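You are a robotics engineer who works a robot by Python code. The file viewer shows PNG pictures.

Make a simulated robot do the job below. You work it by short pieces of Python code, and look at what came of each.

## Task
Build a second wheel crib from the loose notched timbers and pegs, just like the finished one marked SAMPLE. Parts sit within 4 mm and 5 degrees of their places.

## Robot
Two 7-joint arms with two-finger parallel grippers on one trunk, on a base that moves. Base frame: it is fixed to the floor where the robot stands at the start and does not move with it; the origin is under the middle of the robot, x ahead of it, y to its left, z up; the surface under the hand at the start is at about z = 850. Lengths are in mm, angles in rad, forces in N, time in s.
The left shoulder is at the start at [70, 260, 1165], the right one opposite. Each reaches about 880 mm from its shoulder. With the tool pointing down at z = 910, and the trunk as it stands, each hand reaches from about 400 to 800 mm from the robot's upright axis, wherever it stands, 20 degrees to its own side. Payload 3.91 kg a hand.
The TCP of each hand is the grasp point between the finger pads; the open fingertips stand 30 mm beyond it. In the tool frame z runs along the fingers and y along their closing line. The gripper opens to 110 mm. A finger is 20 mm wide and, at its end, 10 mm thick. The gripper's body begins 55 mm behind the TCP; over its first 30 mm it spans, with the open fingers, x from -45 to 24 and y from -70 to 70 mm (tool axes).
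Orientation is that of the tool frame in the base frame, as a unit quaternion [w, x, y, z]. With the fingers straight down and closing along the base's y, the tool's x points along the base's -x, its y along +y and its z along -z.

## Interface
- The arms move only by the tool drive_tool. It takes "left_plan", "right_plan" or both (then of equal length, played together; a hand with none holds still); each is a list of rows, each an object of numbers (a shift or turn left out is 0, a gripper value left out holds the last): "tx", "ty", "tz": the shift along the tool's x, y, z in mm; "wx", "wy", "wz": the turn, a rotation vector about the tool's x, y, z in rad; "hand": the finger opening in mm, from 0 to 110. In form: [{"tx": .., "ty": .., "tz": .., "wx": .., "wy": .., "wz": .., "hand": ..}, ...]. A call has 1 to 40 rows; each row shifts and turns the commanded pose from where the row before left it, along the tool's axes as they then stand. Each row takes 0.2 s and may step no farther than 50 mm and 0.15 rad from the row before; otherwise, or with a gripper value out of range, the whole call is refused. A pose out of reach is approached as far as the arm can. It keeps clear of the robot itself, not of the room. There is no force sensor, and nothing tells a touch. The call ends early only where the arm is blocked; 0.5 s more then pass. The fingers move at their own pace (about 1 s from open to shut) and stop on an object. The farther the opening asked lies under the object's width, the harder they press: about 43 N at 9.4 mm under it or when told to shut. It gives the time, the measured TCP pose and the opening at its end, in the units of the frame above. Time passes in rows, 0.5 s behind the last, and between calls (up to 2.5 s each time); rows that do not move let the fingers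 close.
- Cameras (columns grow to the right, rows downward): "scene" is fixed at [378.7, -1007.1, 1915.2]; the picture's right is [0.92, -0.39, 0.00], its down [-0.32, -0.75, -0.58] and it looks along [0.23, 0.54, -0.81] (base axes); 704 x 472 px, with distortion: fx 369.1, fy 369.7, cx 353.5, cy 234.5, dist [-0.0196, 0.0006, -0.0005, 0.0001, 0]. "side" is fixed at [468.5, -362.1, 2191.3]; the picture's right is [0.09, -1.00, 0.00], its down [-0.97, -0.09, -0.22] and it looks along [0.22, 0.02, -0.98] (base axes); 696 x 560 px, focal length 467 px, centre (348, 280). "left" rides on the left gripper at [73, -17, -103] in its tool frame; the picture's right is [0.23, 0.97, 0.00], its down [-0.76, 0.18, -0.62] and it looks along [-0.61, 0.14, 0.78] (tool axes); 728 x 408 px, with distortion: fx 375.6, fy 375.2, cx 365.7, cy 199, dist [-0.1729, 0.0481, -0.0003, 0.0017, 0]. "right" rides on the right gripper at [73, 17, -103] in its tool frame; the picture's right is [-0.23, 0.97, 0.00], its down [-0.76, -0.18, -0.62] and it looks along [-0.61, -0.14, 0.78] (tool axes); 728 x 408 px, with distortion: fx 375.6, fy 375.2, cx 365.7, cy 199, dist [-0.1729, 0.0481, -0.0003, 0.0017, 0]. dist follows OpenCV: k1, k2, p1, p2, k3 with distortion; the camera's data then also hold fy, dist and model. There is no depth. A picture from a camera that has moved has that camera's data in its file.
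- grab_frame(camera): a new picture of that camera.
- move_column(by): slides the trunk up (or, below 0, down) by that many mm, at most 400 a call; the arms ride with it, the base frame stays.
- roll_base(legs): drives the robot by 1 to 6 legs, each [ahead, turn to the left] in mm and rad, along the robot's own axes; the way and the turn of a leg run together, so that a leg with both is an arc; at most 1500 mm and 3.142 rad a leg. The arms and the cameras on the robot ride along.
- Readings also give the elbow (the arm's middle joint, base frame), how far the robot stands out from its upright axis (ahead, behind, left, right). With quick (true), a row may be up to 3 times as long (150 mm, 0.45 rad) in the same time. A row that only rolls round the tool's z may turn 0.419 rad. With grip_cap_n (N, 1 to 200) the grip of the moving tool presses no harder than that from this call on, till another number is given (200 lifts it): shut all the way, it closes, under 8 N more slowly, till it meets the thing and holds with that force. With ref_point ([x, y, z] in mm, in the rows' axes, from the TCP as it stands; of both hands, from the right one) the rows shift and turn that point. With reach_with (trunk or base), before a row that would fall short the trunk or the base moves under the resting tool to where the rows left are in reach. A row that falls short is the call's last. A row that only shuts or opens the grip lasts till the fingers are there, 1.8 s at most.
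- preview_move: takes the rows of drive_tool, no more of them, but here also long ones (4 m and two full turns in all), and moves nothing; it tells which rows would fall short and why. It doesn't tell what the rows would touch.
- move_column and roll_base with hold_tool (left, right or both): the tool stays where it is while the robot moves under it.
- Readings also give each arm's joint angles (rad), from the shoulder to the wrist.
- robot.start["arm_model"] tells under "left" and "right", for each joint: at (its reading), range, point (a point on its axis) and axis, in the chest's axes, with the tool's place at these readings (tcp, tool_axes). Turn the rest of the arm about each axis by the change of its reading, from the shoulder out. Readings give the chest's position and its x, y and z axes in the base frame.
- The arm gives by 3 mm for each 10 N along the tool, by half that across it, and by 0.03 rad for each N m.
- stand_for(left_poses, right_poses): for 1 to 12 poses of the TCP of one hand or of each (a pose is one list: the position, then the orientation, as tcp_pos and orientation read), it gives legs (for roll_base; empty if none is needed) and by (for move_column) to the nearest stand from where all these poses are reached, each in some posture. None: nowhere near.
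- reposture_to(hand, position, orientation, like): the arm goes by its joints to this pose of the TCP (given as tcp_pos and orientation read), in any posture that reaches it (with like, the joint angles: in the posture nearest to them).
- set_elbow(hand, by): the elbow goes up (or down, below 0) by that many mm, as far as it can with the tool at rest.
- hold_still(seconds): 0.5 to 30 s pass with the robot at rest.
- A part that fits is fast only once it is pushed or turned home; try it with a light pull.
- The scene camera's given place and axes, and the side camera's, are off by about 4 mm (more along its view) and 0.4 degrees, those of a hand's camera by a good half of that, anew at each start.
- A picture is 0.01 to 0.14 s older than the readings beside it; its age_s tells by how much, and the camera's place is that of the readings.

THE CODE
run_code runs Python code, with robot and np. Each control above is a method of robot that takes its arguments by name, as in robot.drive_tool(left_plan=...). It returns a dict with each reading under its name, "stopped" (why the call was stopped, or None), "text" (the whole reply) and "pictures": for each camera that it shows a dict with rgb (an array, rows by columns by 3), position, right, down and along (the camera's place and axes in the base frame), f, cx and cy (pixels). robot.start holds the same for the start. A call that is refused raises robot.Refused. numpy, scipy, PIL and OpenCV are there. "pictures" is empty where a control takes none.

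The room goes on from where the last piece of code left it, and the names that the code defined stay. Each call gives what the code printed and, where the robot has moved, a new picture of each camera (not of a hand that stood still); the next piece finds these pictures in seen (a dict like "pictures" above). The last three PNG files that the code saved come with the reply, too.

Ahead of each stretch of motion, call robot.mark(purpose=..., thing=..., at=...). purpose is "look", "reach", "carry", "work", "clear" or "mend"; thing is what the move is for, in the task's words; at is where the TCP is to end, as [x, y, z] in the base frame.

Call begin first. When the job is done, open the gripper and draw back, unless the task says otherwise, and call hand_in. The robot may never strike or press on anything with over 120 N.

Request:
begin()

```text
The code runs in /workdir/runs/start0.
t: 0.0
left_tcp_pos: [313.1, -44.4, 1168.6]
left_orientation: [-0.001, -0.001, 1.0, 0.0]
left_finger_gap: 110.0
left_joint angles: [2.545, -0.042, -1.665, 1.934, -0.977, 0.838, -2.515]
left_elbow: [282.9, 216.5, 1477.3]
right_tcp_pos: [398.1, -489.7, 1144.3]
right_orientation: [0.0, 0.0, 1.0, -0.001]
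right_finger_gap: 109.9
right_joint angles: [-0.19, 2.335, 0.288, 1.911, -1.293, 0.703, 2.203]
right_elbow: [151.5, -526.0, 1422.0]
trunk travel left (down, up): [-675.0, 265.0]
robot x, y, heading: [-2.6, 0.8, -0.001]
stands out: [452.0, 284.0, 323.0, 610.0]
chest position: [1.2, -1.3, 1165.1]
chest axes: [[1.0, 0.0, -0.0001], [0.0, 1.0, 0.0002], [0.0001, -0.0002, 1.0]]
at 0 s; pictures: scene, right, left, side
```

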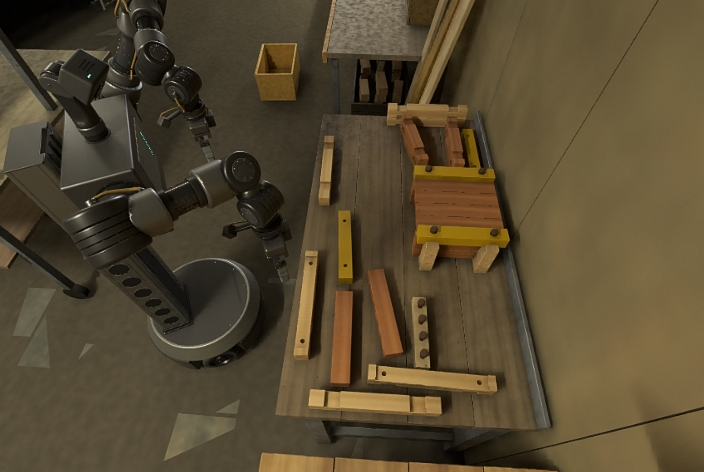

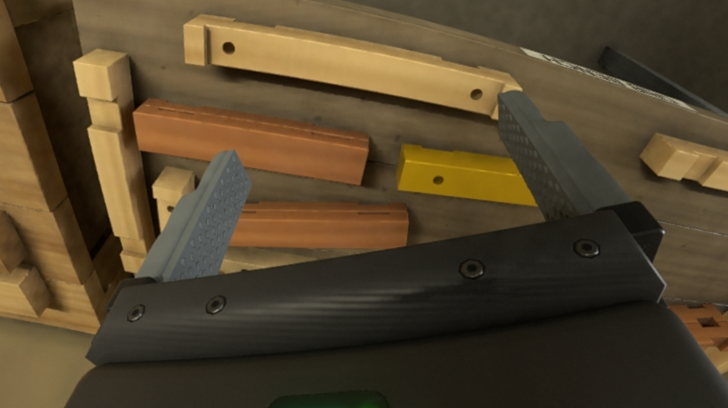

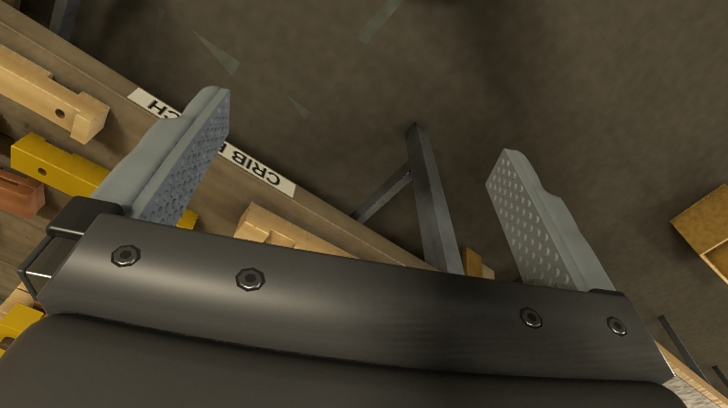

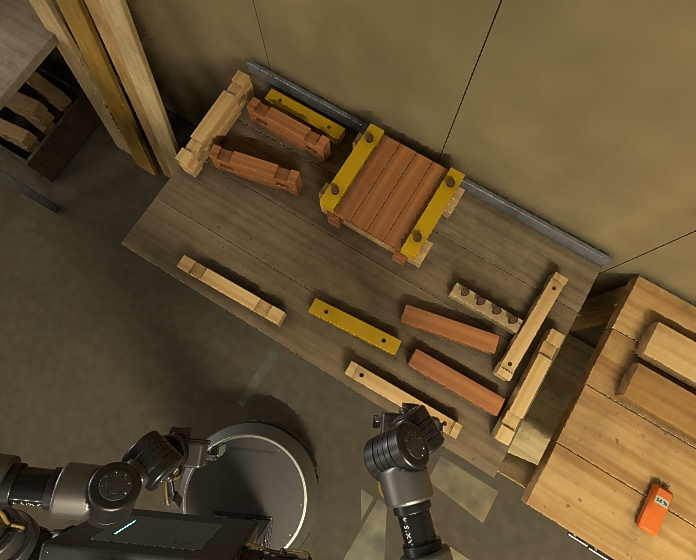

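```python
import numpy as np, cv2
from PIL import Image
print(robot.start.keys())
P=robot.start['pictures']
for k,v in P.items():
    print(k,{a:(b if a!='rgb' else b.shape) for a,b in v.items()})
    Image.fromarray(v['rgb']).save(f's0_{k}.png')
def crop(img,x0,y0,x1,y1,s,name):
    im=cv2.resize(img[y0:y1,x0:x1],None,fx=s,fy=s,interpolation=cv2.INTER_CUBIC)
    Image.fromarray(im).save(name)
crop(P['side']['rgb'],160,50,480,290,4,'a.png')
crop(P['scene']['rgb'],370,90,530,290,6,'b.png')
crop(P['side']['rgb'],290,250,590,470,4,'c.png')
print(robot.start['arm_model'])
```

```text
dict_keys(['stopped', 'text', 't', 'left_tcp_pos', 'left_orientation', 'left_finger_gap', 'left_joint angles', 'left_elbow', 'right_tcp_pos', 'right_orientation', 'right_finger_gap', 'right_joint angles', 'right_elbow', 'trunk travel left (down, up)', 'robot x, y, heading', 'stands out', 'chest position', 'chest axes', 'pictures', 'arm_model'])
scene {'position': array([  378.7, -1007.1,  1915.2]), 'right': array([ 0.9213, -0.389 ,  0.    ]), 'down': array([-0.3163, -0.7492, -0.5819]), 'along': array([ 0.2263,  0.536 , -0.8133]), 'f': 369.1, 'cx': 353.5, 'cy': 234.5, 'fy': 369.7, 'dist': array([-0.0196,  0.0006, -0.0005,  0.0001,  0.    ]), 'model': 'radial', 'age_s': 0.09, 'rgb': (472, 704, 3)}
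right {'position': array([ 325.3, -470.5, 1247.7]), 'right': array([ 2.271e-01,  9.739e-01, -6.000e-04]), 'down': array([ 0.761 , -0.177 ,  0.6242]), 'along': array([ 0.6077, -0.1423, -0.7813]), 'f': 375.6, 'cx': 365.7, 'cy': 199.0, 'fy': 375.2, 'dist': array([-0.1729,  0.0481, -0.0003,  0.0017,  0.    ]), 'model': 'radial', 'age_s': 0.031, 'rgb': (408, 728, 3)}
left {'position': array([ 238.5,  -62.3, 1272.3]), 'right': array([-2.288e-01,  9.734e-01, -2.000e-04]), 'down': array([0.7612, 0.1791, 0.6233]), 'along': array([ 0.6068,  0.1426, -0.782 ]), 'f': 375.6, 'cx': 365.7, 'cy': 199.0, 'fy': 375.2, 'dist': array([-0.1729,  0.0481, -0.0003,  0.0017,  0.    ]), 'model': 'radial', 'age_s': 0.026, 'rgb': (408, 728, 3)}
side {'position': array([ 468.5, -362.1, 2191.3]), 'right': array([ 0.0942, -0.9956,  0.    ]), 'down': array([-0.9715, -0.0919, -0.2184]), 'along': array([ 0.2174,  0.0206, -0.9759]), 'f': 466.8, 'cx': 348.0, 'cy': 280.0, 'age_s': 0.073, 'rgb': (560, 696, 3)}
{'left': {'at': [2.54521, -0.04119, -1.66504, 1.93348, -0.97686, 0.83706, -2.51572], 'range': [[-1.15192, 2.96706], [-0.40143, 2.56563], [-2.56563, 2.56563], [0.03491, 2.51327], [-1.46608, 1.46608], [-2.00713, 2.00713], [-3.00197, 3.00197]], 'point': [[69.9, 188.1, 0.0], [69.9, 260.4, 0.0], [133.5, 255.8, 93.9], [283.9, 214.1, 310.2], [266.4, -10.5, 246.4], [313.1, -44.2, 194.4], [313.0, -44.2, 139.4]], 'axis': [[0.0, -1.0, 0.0002], [-0.8275, 0.0001, 0.5615], [-0.561, 0.041, -0.8268], [0.826, 0.0938, -0.5558], [-0.544, 0.3912, -0.7423], [0.5847, 0.8112, -0.0009], [0.001, 0.0004, 1.0]], 'slides': [False, False, False, False, False, False, False], 'tcp': [312.9, -44.3, 4.4], 'tool_axes': [[-1.0, -0.0014, 0.001], [-0.0014, 1.0, -0.0004], [-0.001, -0.0004, -1.0]]}, 'right': {'at': [-0.19059, 2.33473, 0.28728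, 1.91079, -1.29399, 0.70319, 2.20313], 'range': [[-1.15192, 2.96706], [-0.40143, 2.56563], [-2.56563, 2.56563], [0.03491, 2.51327], [-1.46608, 1.46608], [-2.00713, 2.00713], [-3.00197, 3.00197]], 'point': [[69.9, -187.5, 0.1], [69.9, -259.9, 0.1], [84.7, -341.8, 77.3], [149.8, -527.0, 257.8], [368.2, -447.3, 229.5], [397.8, -487.8, 170.4], [397.8, -487.8, 115.4]], 'axis': [[0.0, -1.0, 0.0002], [-0.9819, 0.0, 0.1893], [0.131, -0.7219, 0.6795], [-0.1471, 0.6636, 0.7335], [0.4504, -0.6152, 0.647], [0.8068, 0.5908, 0.0], [0.0003, -0.0004, -1.0]], 'slides': [False, False, False, False, False, False, False], 'tcp': [397.9, -487.8, -19.6], 'tool_axes': [[-1.0, 0.0004, -0.0003], [0.0004, 1.0, -0.0004], [0.0003, -0.0004, -1.0]]}}
at 0 s; pictures: a.png, b.png, c.png
```

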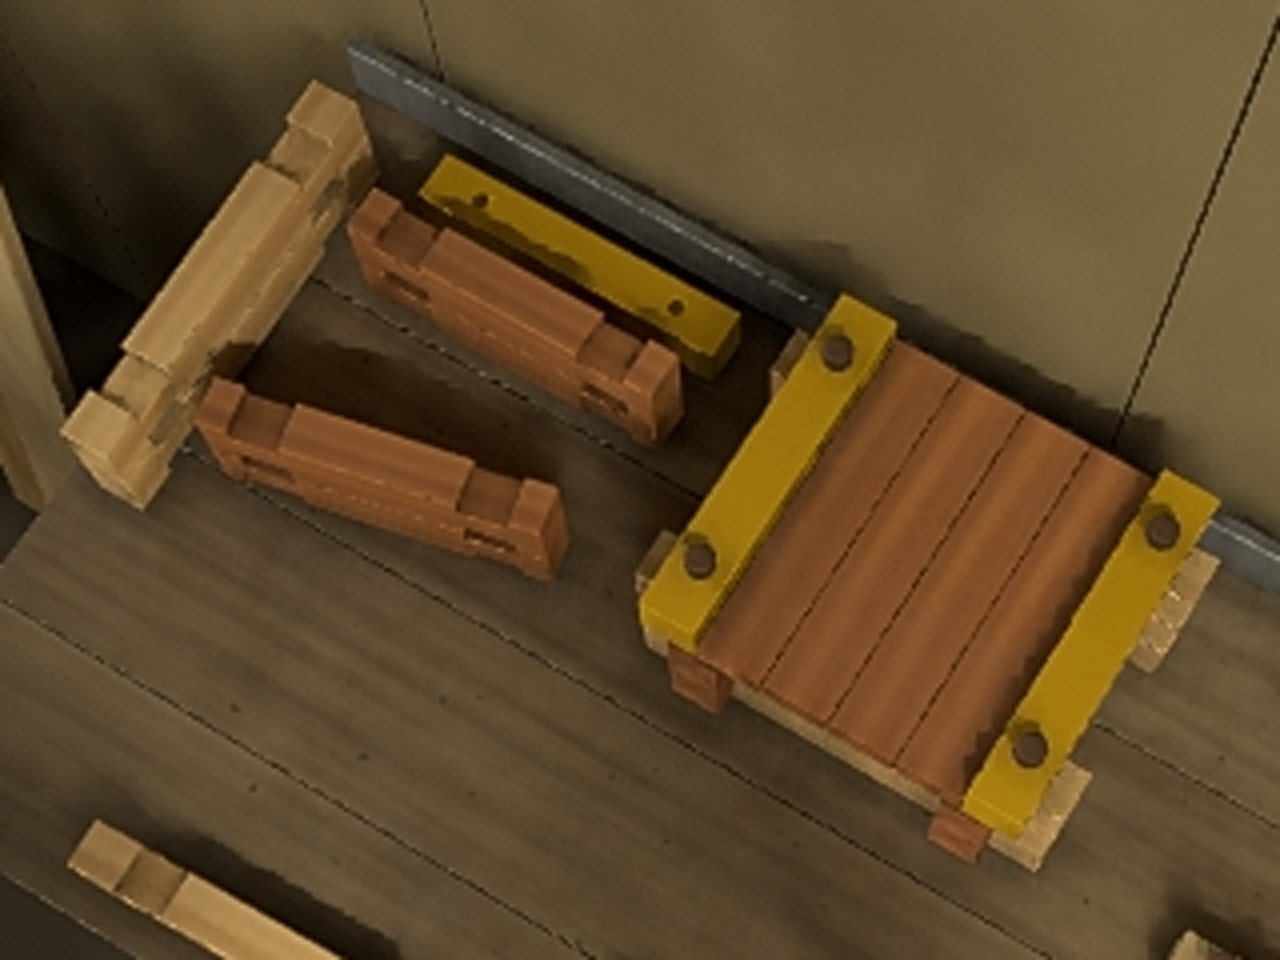

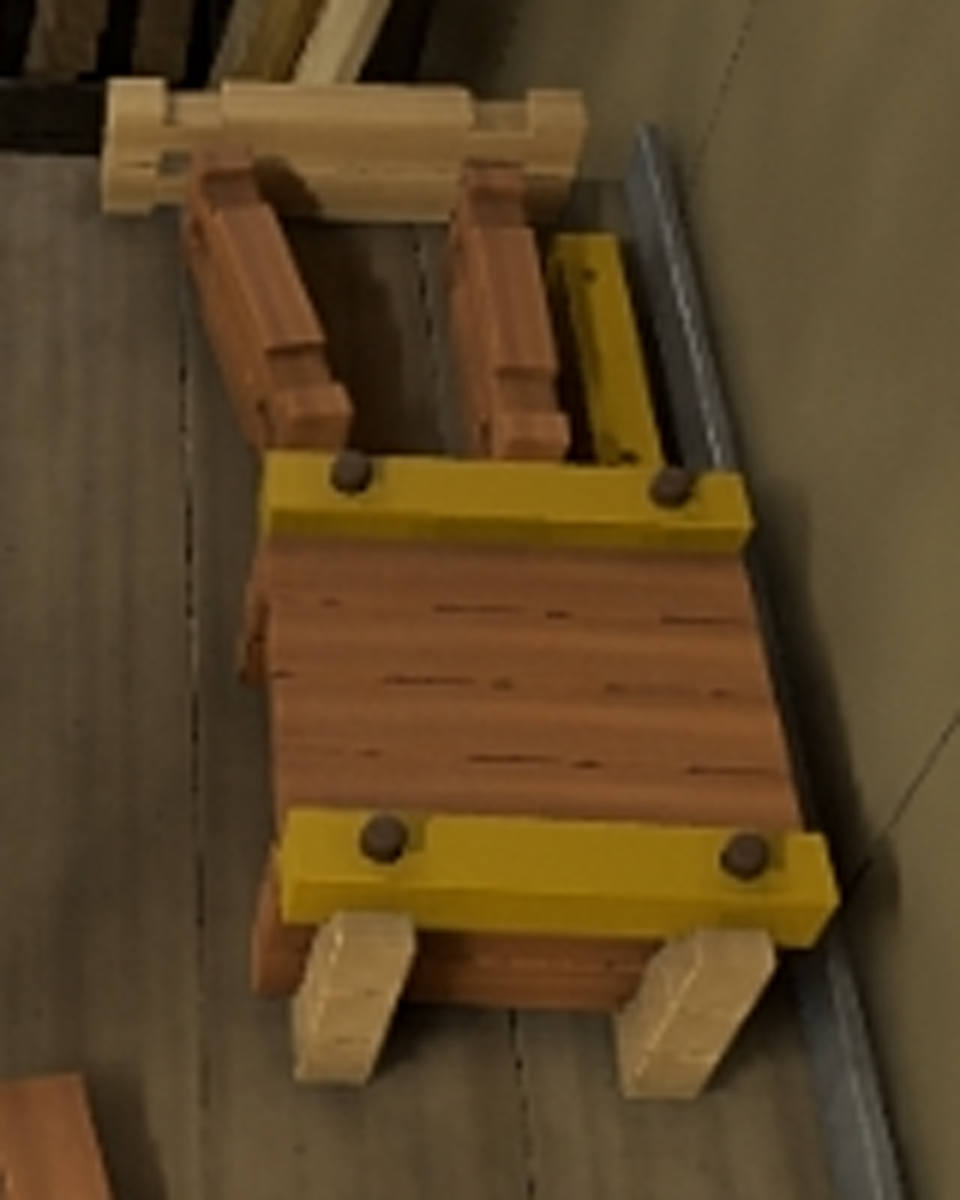

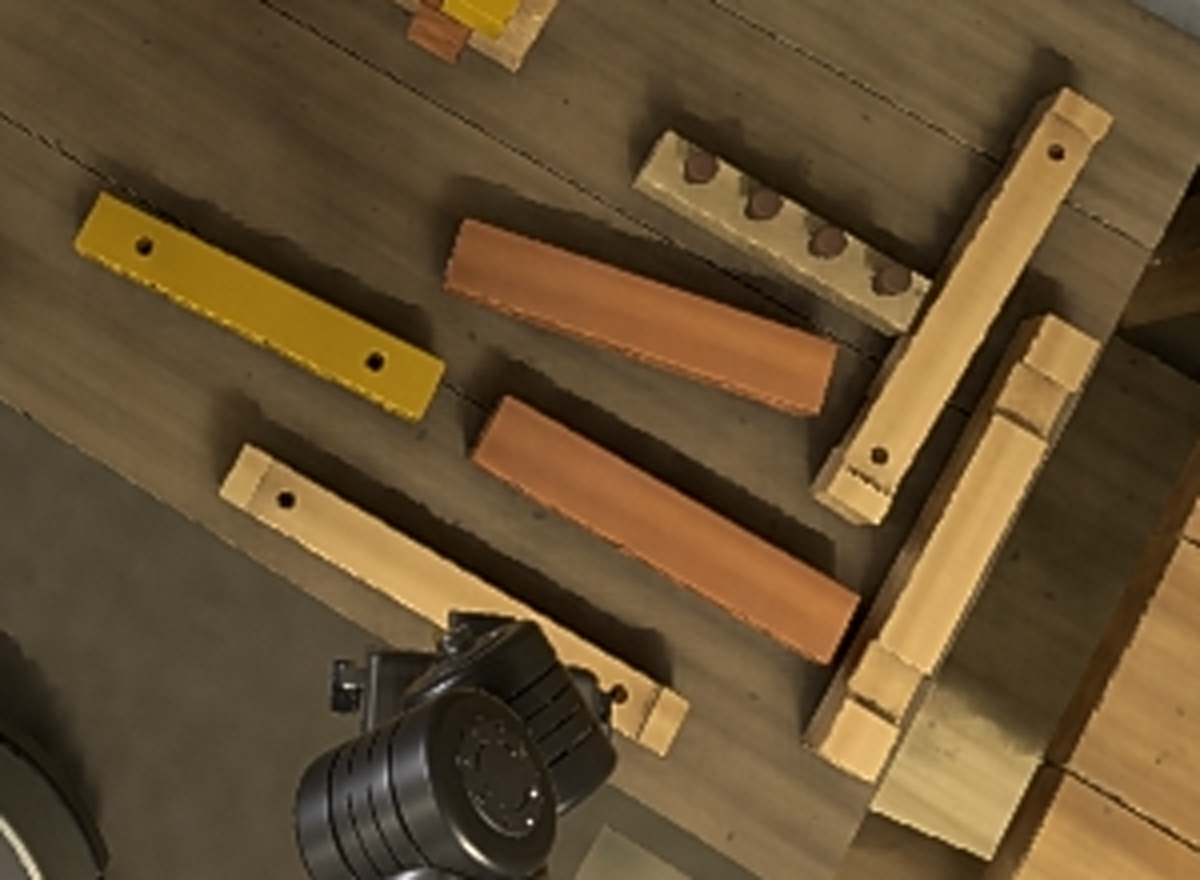

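```python
from scipy.spatial.transform import Rotation as Rot
from scipy.optimize import least_squares
np.set_printoptions(precision=1,suppress=True,linewidth=160)
def K_(c):
    return np.array([[c['f'],0,c['cx']],[0,c.get('fy',c['f']),c['cy']],[0,0,1.]]), np.array(c.get('dist',np.zeros(5)),float)
def Rc(c): return np.array([c['right'],c['down'],c['along']],float)
def proj(c,X):
    X=np.atleast_2d(np.array(X,float)); K,d=K_(c)
    Y=(X-c['position'])@Rc(c).T
    x=Y[:,0]/Y[:,2]; y=Y[:,1]/Y[:,2]; r2=x*x+y*y
    k=1+d[0]*r2+d[1]*r2**2+d[4]*r2**3
    xd=x*k+2*d[2]*x*y+d[3]*(r2+2*x*x); yd=y*k+d[2]*(r2+2*y*y)+2*d[3]*x*y
    return np.stack([K[0,0]*xd+K[0,2],K[1,1]*yd+K[1,2]],1)
def ray(c,uv):
    K,d=K_(c)
    p=cv2.undistortPointsIter(np.array(uv,float).reshape(-1,1,2),K,d,None,None,(3,100,1e-9)).reshape(-1,2)
    D=np.c_[p,np.ones(len(p))]@Rc(c)
    return D/np.linalg.norm(D,axis=1,keepdims=True)
def onz(c,uv,z):
    D=ray(c,uv); t=(z-c['position'][2])/D[:,2]
    return c['position']+D*t[:,None]
def tri(obs):
    A=np.zeros((3,3));b=np.zeros(3)
    for c,uv in obs:
        d=ray(c,uv)[0];M=np.eye(3)-np.outer(d,d);A+=M;b+=M@c['position']
    X=np.linalg.solve(A,b)
    return X,[np.round(proj(c,X)[0]-np.array(uv),1) for c,uv in obs]
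S0=P['side'];C0=P['scene']
def A_(x,y): return (160+(x+.5)/4-.5,50+(y+.5)/4-.5)
def B_(x,y): return (370+(x+.5)/6-.5,90+(y+.5)/6-.5)
for n,a,b in [('peg FL',(699,560),(351,468)),('peg BL',(836,352),(671,484)),('peg FR',(1029,747),(383,836)),('peg BR',(1161,529),(744,854))]:
    print(n,tri([(S0,A_(*a)),(C0,B_(*b))]))
for n,a,b in [('table FL',(122,243),(324,114)),('table FR',(497,475),(276,415)),('hole y1',(325.7,311),(345,220)),('hole y2',(383.4,340),(346,275)),('hole l',(361.2,374.6),(311,263))]:
    print(n,tri([(S0,a),(C0,b)]))
crop(P['scene']['rgb'],270,190,530,440,5,'a.png')
crop(P['scene']['rgb'],290,90,520,230,6,'b.png')
crop(P['right']['rgb'],0,0,728,300,2,'c.png')
```

```text
peg FL (array([ 959.4, -278.6, 1045.8]), [array([-0.4,  1.1]), array([ 0.9, -0.3])])
peg BL (array([1119.9, -355.4, 1042.1]), [array([-0.4,  1. ]), array([ 0.9, -0.3])])
peg FR (array([ 852.7, -502.8, 1038.5]), [array([-0.6,  1.6]), array([ 1.4, -0.4])])
peg BR (array([1012.7, -580.6, 1036.6]), [array([-0.8,  1.6]), array([ 1.6, -0.4])])
table FL (array([803.9, 332.1, 887. ]), [array([-0.3,  1. ]), array([ 0.7, -0.1])])
table FR (array([ 268.5, -773.1,  884. ]), [array([-0.1,  2.4]), array([ 2.3, -0.7])])
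hole y1 (array([ 656.5, -281.7,  916.5]), [array([-0.3,  1.1]), array([ 0.8, -0.2])])
hole y2 (array([ 594.4, -449.7,  855.3]), [array([-0.6,  2.3]), array([ 2. , -0.5])])
hole l (array([ 494.3, -394.5,  909.4]), [array([-0.3,  1.3]), array([ 1. , -0.2])])
at 0 s; pictures: a.png, b.png, c.png
```

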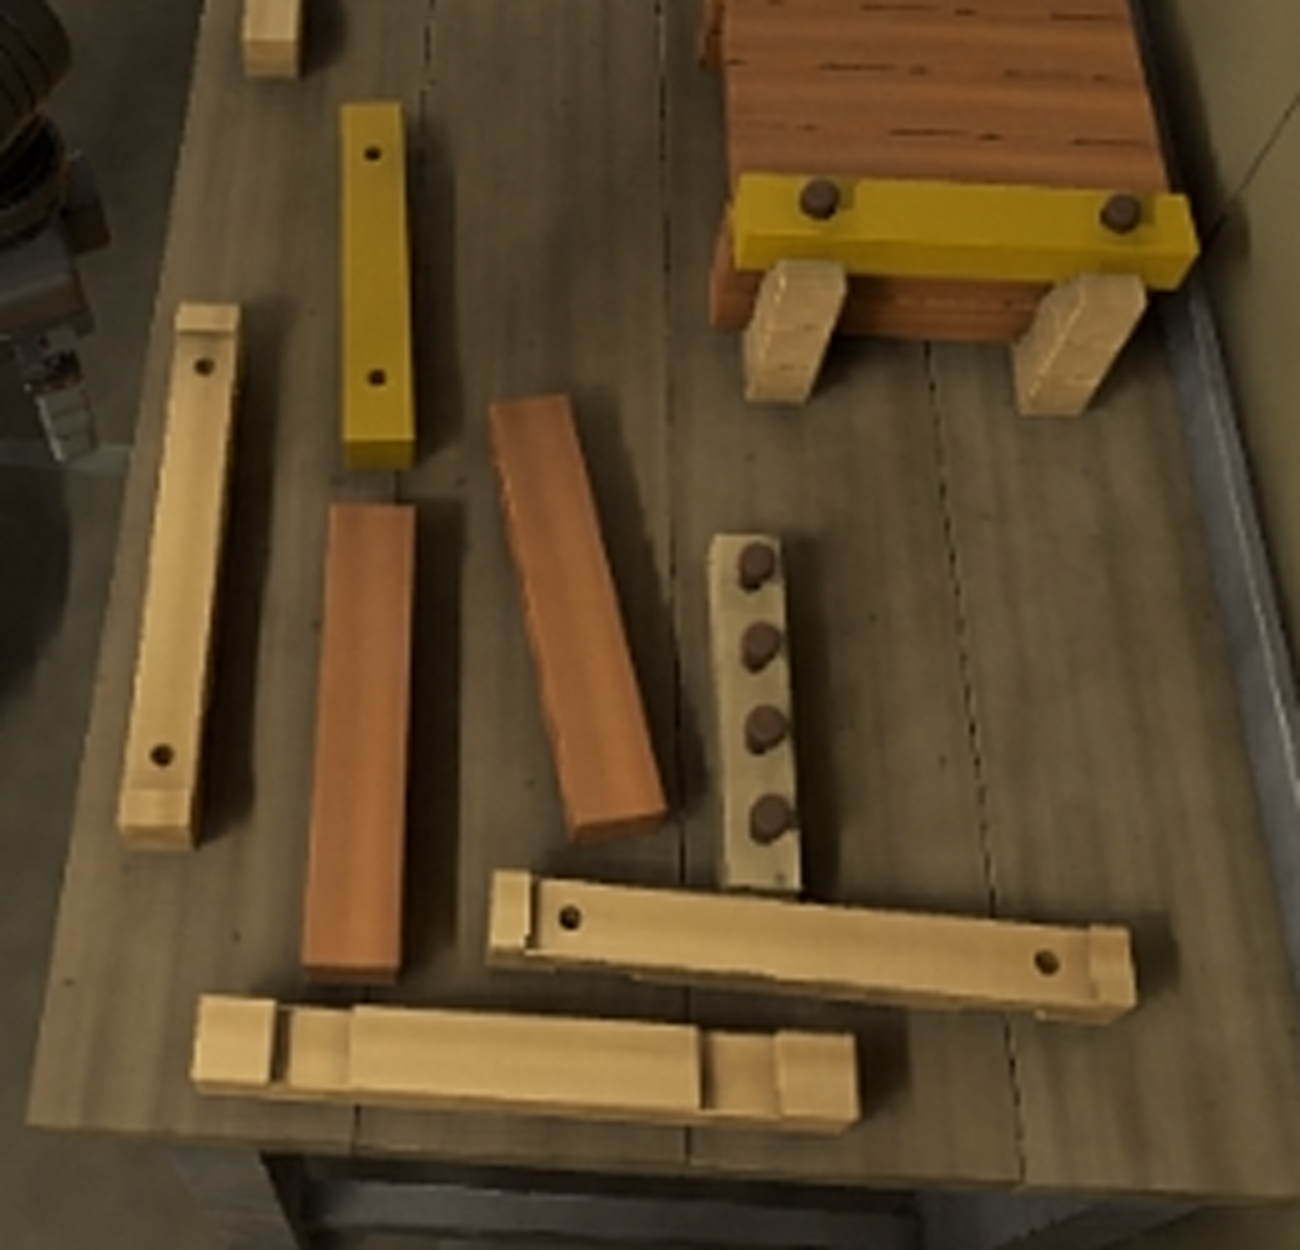

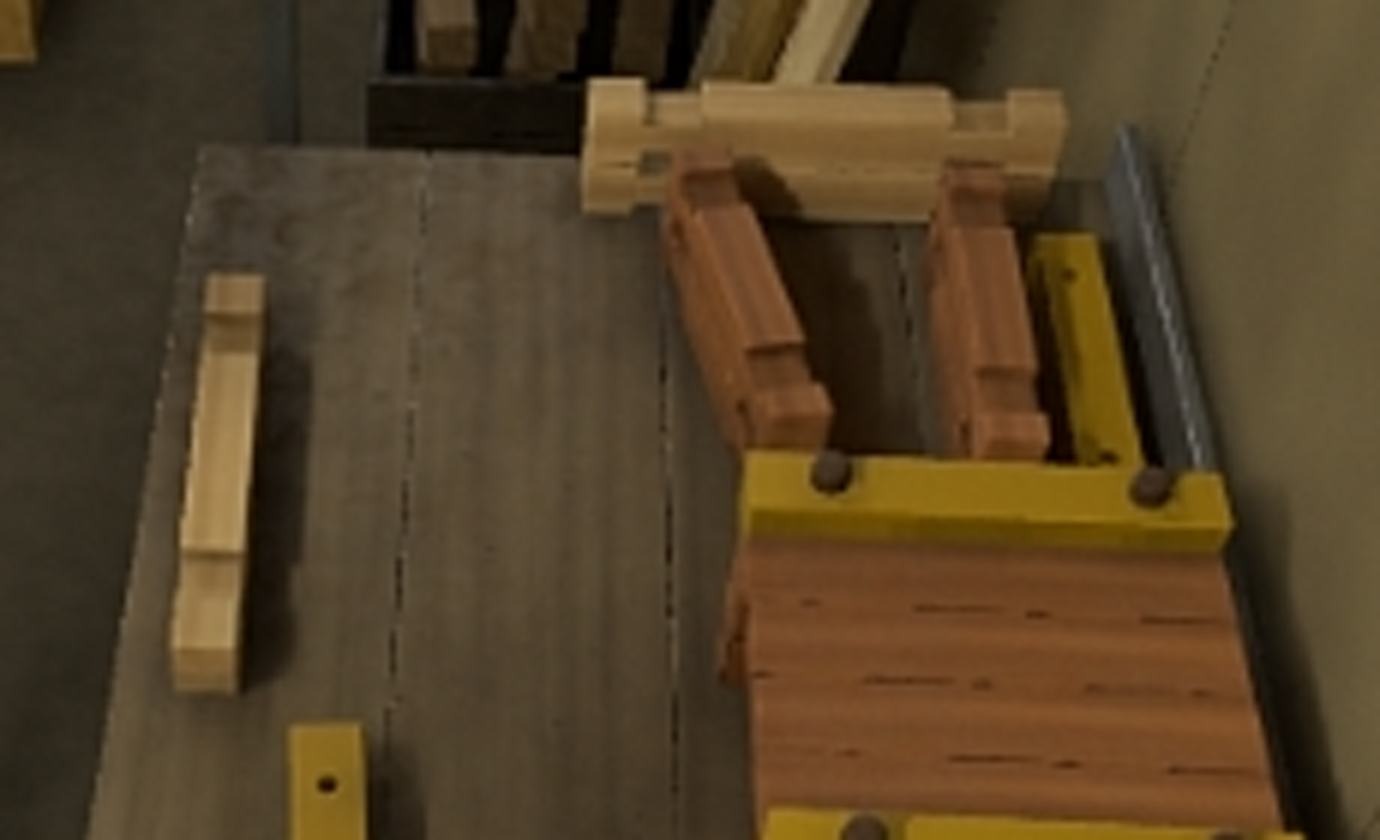

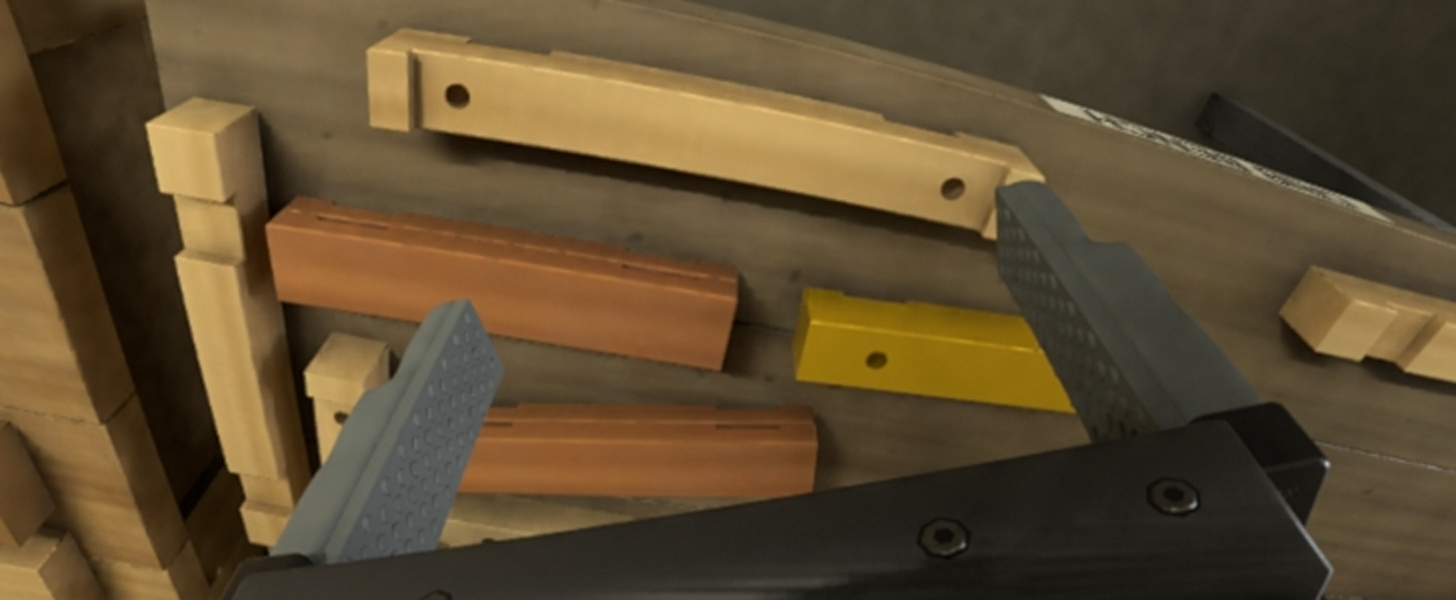

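```python
R0=P['right'];L0=P['left']
def blob(img,uv,r=4):
    g=img.astype(float).sum(2); x,y=uv
    for _ in range(3):
        xi,yi=int(round(x)),int(round(y))
        w=g[yi-r:yi+r+1,xi-r:xi+r+1]
        bg=np.percentile(w,70); m=np.clip(bg-w-0.3*(bg-w.min()),0,None)
        Y,X=np.mgrid[yi-r:yi+r+1,xi-r:xi+r+1]
        x=(m*X).sum()/m.sum();y=(m*Y).sum()/m.sum()
    return np.array([x,y])
pts={'l1':dict(S=(361.2,374.6),C=(310.6,263),R=(476,94)),
'l2':dict(S=(444.5,423),C=(302,340.5),R=(228.5,48)),
'y2':dict(S=(383.4,340),C=(345,265),R=(438,180)),
'y1':dict(S=(325.7,311),C=(344.3,220.3)),
'm1':dict(S=(509.5,363.5),C=(383.5,373),R=(171,208.5)),
'm2':dict(S=(553.6,287.6),C=(478.8,382))}
cams=dict(S=S0,C=C0,R=R0)
for n,o in pts.items():
    for k in o: o[k]=blob(cams[k]['rgb'],o[k],{'S':3,'C':3,'R':8}[k]) if not(n=='m1' and k=='R') else np.array(o[k])
    print(n,o)
    print('   all',tri([(cams[k],o[k]) for k in o]))
    if 'R' in o: print('   SR',tri([(cams[k],o[k]) for k in 'SR']),' CR',tri([(cams[k],o[k]) for k in 'CR']),' SC',tri([(cams[k],o[k]) for k in 'CS']))
```

```text
l1 {'S': array([361.1, 374.5]), 'C': array([310.4, 262.9]), 'R': array([475.7,  93.3])}
   all (array([ 492.2, -394.4,  903.8]), [array([-0.3,  2.1]), array([1.2, 1. ]), array([4.1, 3. ])])
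   SR (array([ 498.1, -394.7,  883.6]), [array([-0.3,  0.1]), array([-0.6,  0.4])])  CR (array([ 486.5, -398.1,  913.4]), [array([-0.4,  1. ]), array([2.5, 2.3])])  SC (array([ 493.4, -394. ,  910.6]), [array([ 1.3, -0.3]), array([-0.4,  1.6])])
l2 {'S': array([442.5, 424.1]), 'C': array([301.9, 340.6]), 'R': array([228.1,  47.2])}
   all (array([ 388.4, -619.4,  900.1]), [array([-0.7,  0.6]), array([ 1.1, -0.3]), array([-2.2, -1.1])])
   SR (array([ 390.5, -621.7,  893.1]), [array([-0.3, -0.3]), array([-1.2, -0.5])])  CR (array([ 387.5, -618.4,  899.8]), [array([ 0.7, -0.5]), array([-1.5, -2.4])])  SC (array([ 387.7, -620.4,  902.6]), [array([ 0.9, -0.2]), array([-0.2,  1. ])])
y2 {'S': array([383.3, 340.1]), 'C': array([344.9, 265.1]), 'R': array([437.7, 179.5])}
   all (array([ 590.4, -445. ,  902.6]), [array([-1.1,  2. ]), array([1.2, 1.3]), array([2.5, 3.6])])
   SR (array([ 597.6, -447.4,  885.8]), [array([-0.5,  0.1]), array([-1. ,  0.4])])  CR (array([ 585.4, -445. ,  906.5]), [array([-0.4,  1.2]), array([2.6, 2.1])])  SC (array([ 590.8, -446. ,  913.8]), [array([ 1.3, -0.3]), array([-0.4,  1.6])])
y1 {'S': array([325.7, 311.4]), 'C': array([344.1, 220.4])}
   all (array([ 654.4, -281.6,  915.8]), [array([-0.4,  1.5]), array([ 1.2, -0.3])])
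m1 {'S': array([509.4, 363.6]), 'C': array([383.4, 373.3]), 'R': array([171. , 208.5])}
   all (array([ 562. , -790.7,  892.1]), [array([-2.5,  1.2]), array([1.6, 0.8]), array([-2. ,  1.8])])
   SR (array([ 568.2, -800.6,  877.8]), [array([-0.5, -0.5]), array([-1.5, -0.4])])  CR (array([ 559.6, -786.7,  891.6]), [array([ 0.1, -0.1]), array([-0.3, -0.3])])  SC (array([ 560.5, -791.1,  907.8]), [array([ 1.5, -0.4]), array([-0.4,  1.5])])
m2 {'S': array([553.7, 287.9]), 'C': array([478.7, 382.2])}
   all (array([ 781.5, -910. ,  907.9]), [array([-0.7,  1.6]), array([ 1.9, -0.4])])
at 0 s; pictures: none, as the robot has not moved
```

```python
print(onz(S0,[(122,243),(497,475),(599,270),(247,72)],850))
print(onz(C0,[(323.5,114),(275.5,415),(537,428),(473,120)],850))
a=onz(S0,[(122,243),(497,475)],850); d=a[1]-a[0]; th=np.arctan2(d[0],-d[1]); print(np.degrees(th),np.linalg.norm(d))
TH=np.radians(-26.0)
# bench frame: X toward the wall, Y to the left, origin = base origin
RB=Rot.from_euler('z',TH).as_matrix()
def b2w(p): return np.array(p,float)@RB.T
def w2b(p): return np.array(p,float)@RB
print(w2b(a))
def rect(c,z,x0,x1,y0,y1,s,grid=50):
    # picture: up = +X(bench), left = +Y(bench)
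    H=int((x1-x0)*s);W=int((y1-y0)*s)
    r,q=np.mgrid[0:H,0:W]
    X=np.stack([x1-r/s,y1-q/s,np.full(r.shape,z)],-1).reshape(-1,3)
    Xw=b2w(X)
    uv=proj(c,Xw)
    Y=(Xw-c['position'])@Rc(c).T
    bad=(Y[:,2]<1)|((Y[:,0]**2+Y[:,1]**2)>2.2*Y[:,2]**2)
    uv[bad]=-10
    uv=uv.reshape(H,W,2).astype(np.float32)
    im=cv2.remap(c['rgb'],uv[...,0],uv[...,1],cv2.INTER_CUBIC)
    if grid:
        for x in np.arange(np.ceil(x0/grid)*grid,x1,grid):
            rr=int((x1-x)*s); cv2.putText(im,str(int(x)),(2,rr+4),0,0.4,(255,255,255),1)
            for y in np.arange(np.ceil(y0/grid)*grid,y1,grid):
                qq=int((y1-y)*s); cv2.drawMarker(im,(qq,rr),(0,255,255),0,5,1)
        for y in np.arange(np.ceil(y0/grid)*grid,y1,grid):
            qq=int((y1-y)*s); cv2.putText(im,str(int(y)),(qq-14,10),0,0.4,(255,255,255),1)
    return im
def save(im,n): Image.fromarray(im).save(n)
save(rect(S0,885,540,1300,-700,750,1.1),'a.png')
save(rect(C0,885,540,1300,-700,750,1.1),'b.png')
```

```text
[[  816.6   351.4   850. ]
 [  269.4  -783.9   850. ]
 [  867.4 -1070.3   850. ]
 [ 1430.2    60.7   850. ]]
[[  813.7   381.1   850. ]
 [  257.5  -764.3   850. ]
 [  874.4 -1060.3   850. ]
 [ 1429.4    74.8   850. ]]
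-25.733136424248908 1260.2581321602074
[[ 579.9  673.8  850. ]
 [ 585.8 -586.4  850. ]]
at 0 s; pictures: a.png, b.png
```

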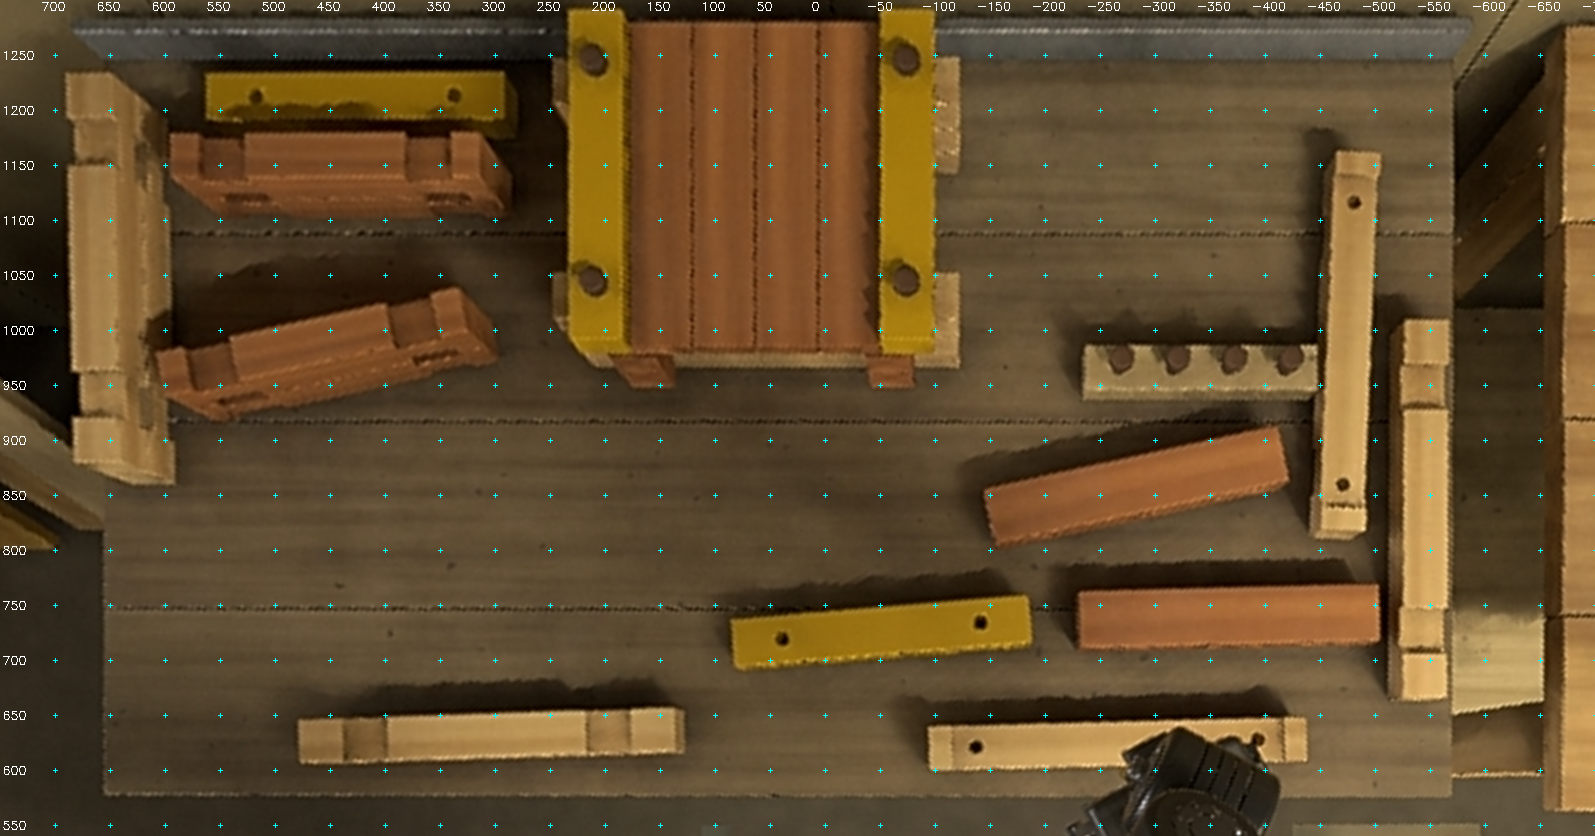

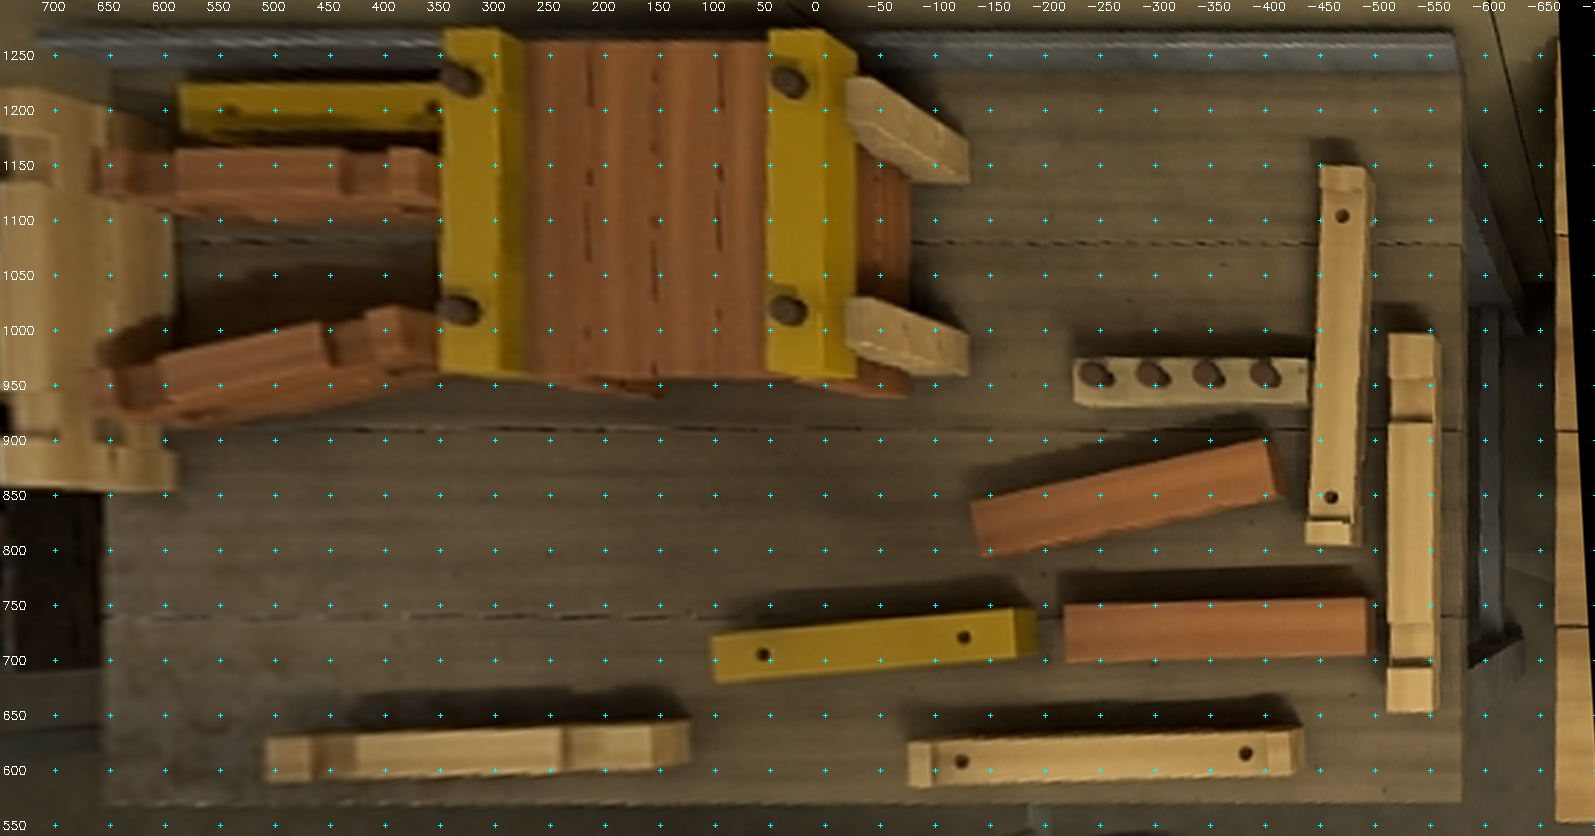

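```python
AM=robot.start['arm_model']
def rotv(a,t):
    a=np.asarray(a,float);a=a/np.linalg.norm(a);Kx=np.array([[0,-a[2],a[1]],[a[2],0,-a[0]],[-a[1],a[0],0]])
    return np.eye(3)+np.sin(t)*Kx+(1-np.cos(t))*Kx@Kx
def fk(h,q,full=False):
    m=AM[h];R=np.eye(3);t=np.zeros(3);ps=[];ax=[]
    for i in range(7):
        p=np.array(m['point'][i]);a=np.array(m['axis'][i])
        ps.append(R@p+t);ax.append(R@a)
        Ri=rotv(a,q[i]-m['at'][i]);t=t+R@(p-Ri@p);R=R@Ri
    p=R@np.array(m['tcp'])+t;Rt=R@np.array(m['tool_axes']).T
    return (p,Rt,np.array(ps),np.array(ax)) if full else (p,Rt)
np.set_printoptions(precision=2)
for h in ['left','right']:
    p,Rt,ps,ax=fk(h,np.zeros(7),True);print(h,p,Rt,ps,ax,sep='\n')
import inspect
print([x for x in dir(robot) if not x.startswith('_')])
print(robot.start['text'])
r=robot.preview_move(right_plan=[{'tx':-300,'tz':200}]);print(r['text'] if 'text' in r else r)
r=robot.preview_move(right_plan=[{'tx':-500,'tz':200}]);print(r)
crop(P['scene']['rgb'],0,20,320,400,3,'a.png')
crop(P['left']['rgb'],0,0,728,408,2,'b.png')
```

```text
left
[  70.29  260.19 -878.12]
[[-1. -0.  0.]
 [-0.  1. -0.]
 [-0. -0. -1.]]
[[  69.9   188.1     0.  ]
 [  69.91  260.4    -0.03]
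 [  70.03  260.43 -113.53]
 [ 101.09  260.29 -378.45]
 [  70.15  260.3  -610.53]
 [  70.17  260.27 -688.12]
 [  70.23  260.27 -743.12]]
[[ 0. -1.  0.]
 [ 1. -0.  0.]
 [-0.  0.  1.]
 [ 0. -1.  0.]
 [ 1.  0.  0.]
 [ 0. -1.  0.]
 [-0.  0.  1.]]
right
[  69.96 -260.04 -877.95]
[[-1. -0.  0.]
 [-0.  1. -0.]
 [-0. -0. -1.]]
[[  69.9  -187.5     0.1 ]
 [  69.9  -259.9     0.1 ]
 [  69.84 -260.01 -113.42]
 [ 100.87 -259.99 -378.29]
 [  69.86 -260.05 -610.43]
 [  69.86 -260.03 -687.95]
 [  69.89 -260.05 -742.95]]
[[ 0. -1.  0.]
 [-1. -0. -0.]
 [ 0. -0. -1.]
 [ 0. -1.  0.]
 [-1. -0. -0.]
 [ 0. -1.  0.]
 [ 0. -0. -1.]]
['Refused', 'start']
t: 0.0
left_tcp_pos: [313.1, -44.4, 1168.6]
left_orientation: [-0.001, -0.001, 1.0, 0.0]
left_finger_gap: 110.0
left_joint angles: [2.545, -0.042, -1.665, 1.934, -0.977, 0.838, -2.515]
left_elbow: [282.9, 216.5, 1477.3]
right_tcp_pos: [398.1, -489.7, 1144.3]
right_orientation: [0.0, 0.0, 1.0, -0.001]
right_finger_gap: 109.9
right_joint angles: [-0.19, 2.335, 0.288, 1.911, -1.293, 0.703, 2.203]
right_elbow: [151.5, -526.0, 1422.0]
trunk travel left (down, up): [-675.0, 265.0]
robot x, y, heading: [-2.6, 0.8, -0.001]
stands out: [452.0, 284.0, 323.0, 610.0]
chest position: [1.2, -1.3, 1165.1]
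chest axes: [[1.0, 0.0, -0.0001], [0.0, 1.0, 0.0002], [0.0001, -0.0002, 1.0]]
right hand would fall short: row 1 (row 1: joint 1, 2 at its end (1 is at the shoulder); short by 87.0 mm and 0.0 rad; another posture of the arm reaches the last pose; with reach_with the robot looks for a place from which the rows are in reach)
{'stopped': None, 'text': 'right hand would fall short: row 1 (row 1: joint 2, 5 at its end (1 is at the shoulder); short by 313.0 mm and 0.0 rad; no clear posture reaches the last pose from here; it does with the base 300.0 mm ahead and 0.0 to the left; with reach_with the robot looks for a place from which the rows are in reach)', 'right hand would fall short': 'row 1 (row 1: joint 2, 5 at its end (1 is at the shoulder); short by 313.0 mm and 0.0 rad; no clear posture reaches the last pose from here; it does with the base 300.0 mm ahead and 0.0 to the left; with reach_with the robot looks for a place from which the rows are in reach)', 'pictures': {}}
at 0 s; pictures: scene, side, a.png, b.png
```

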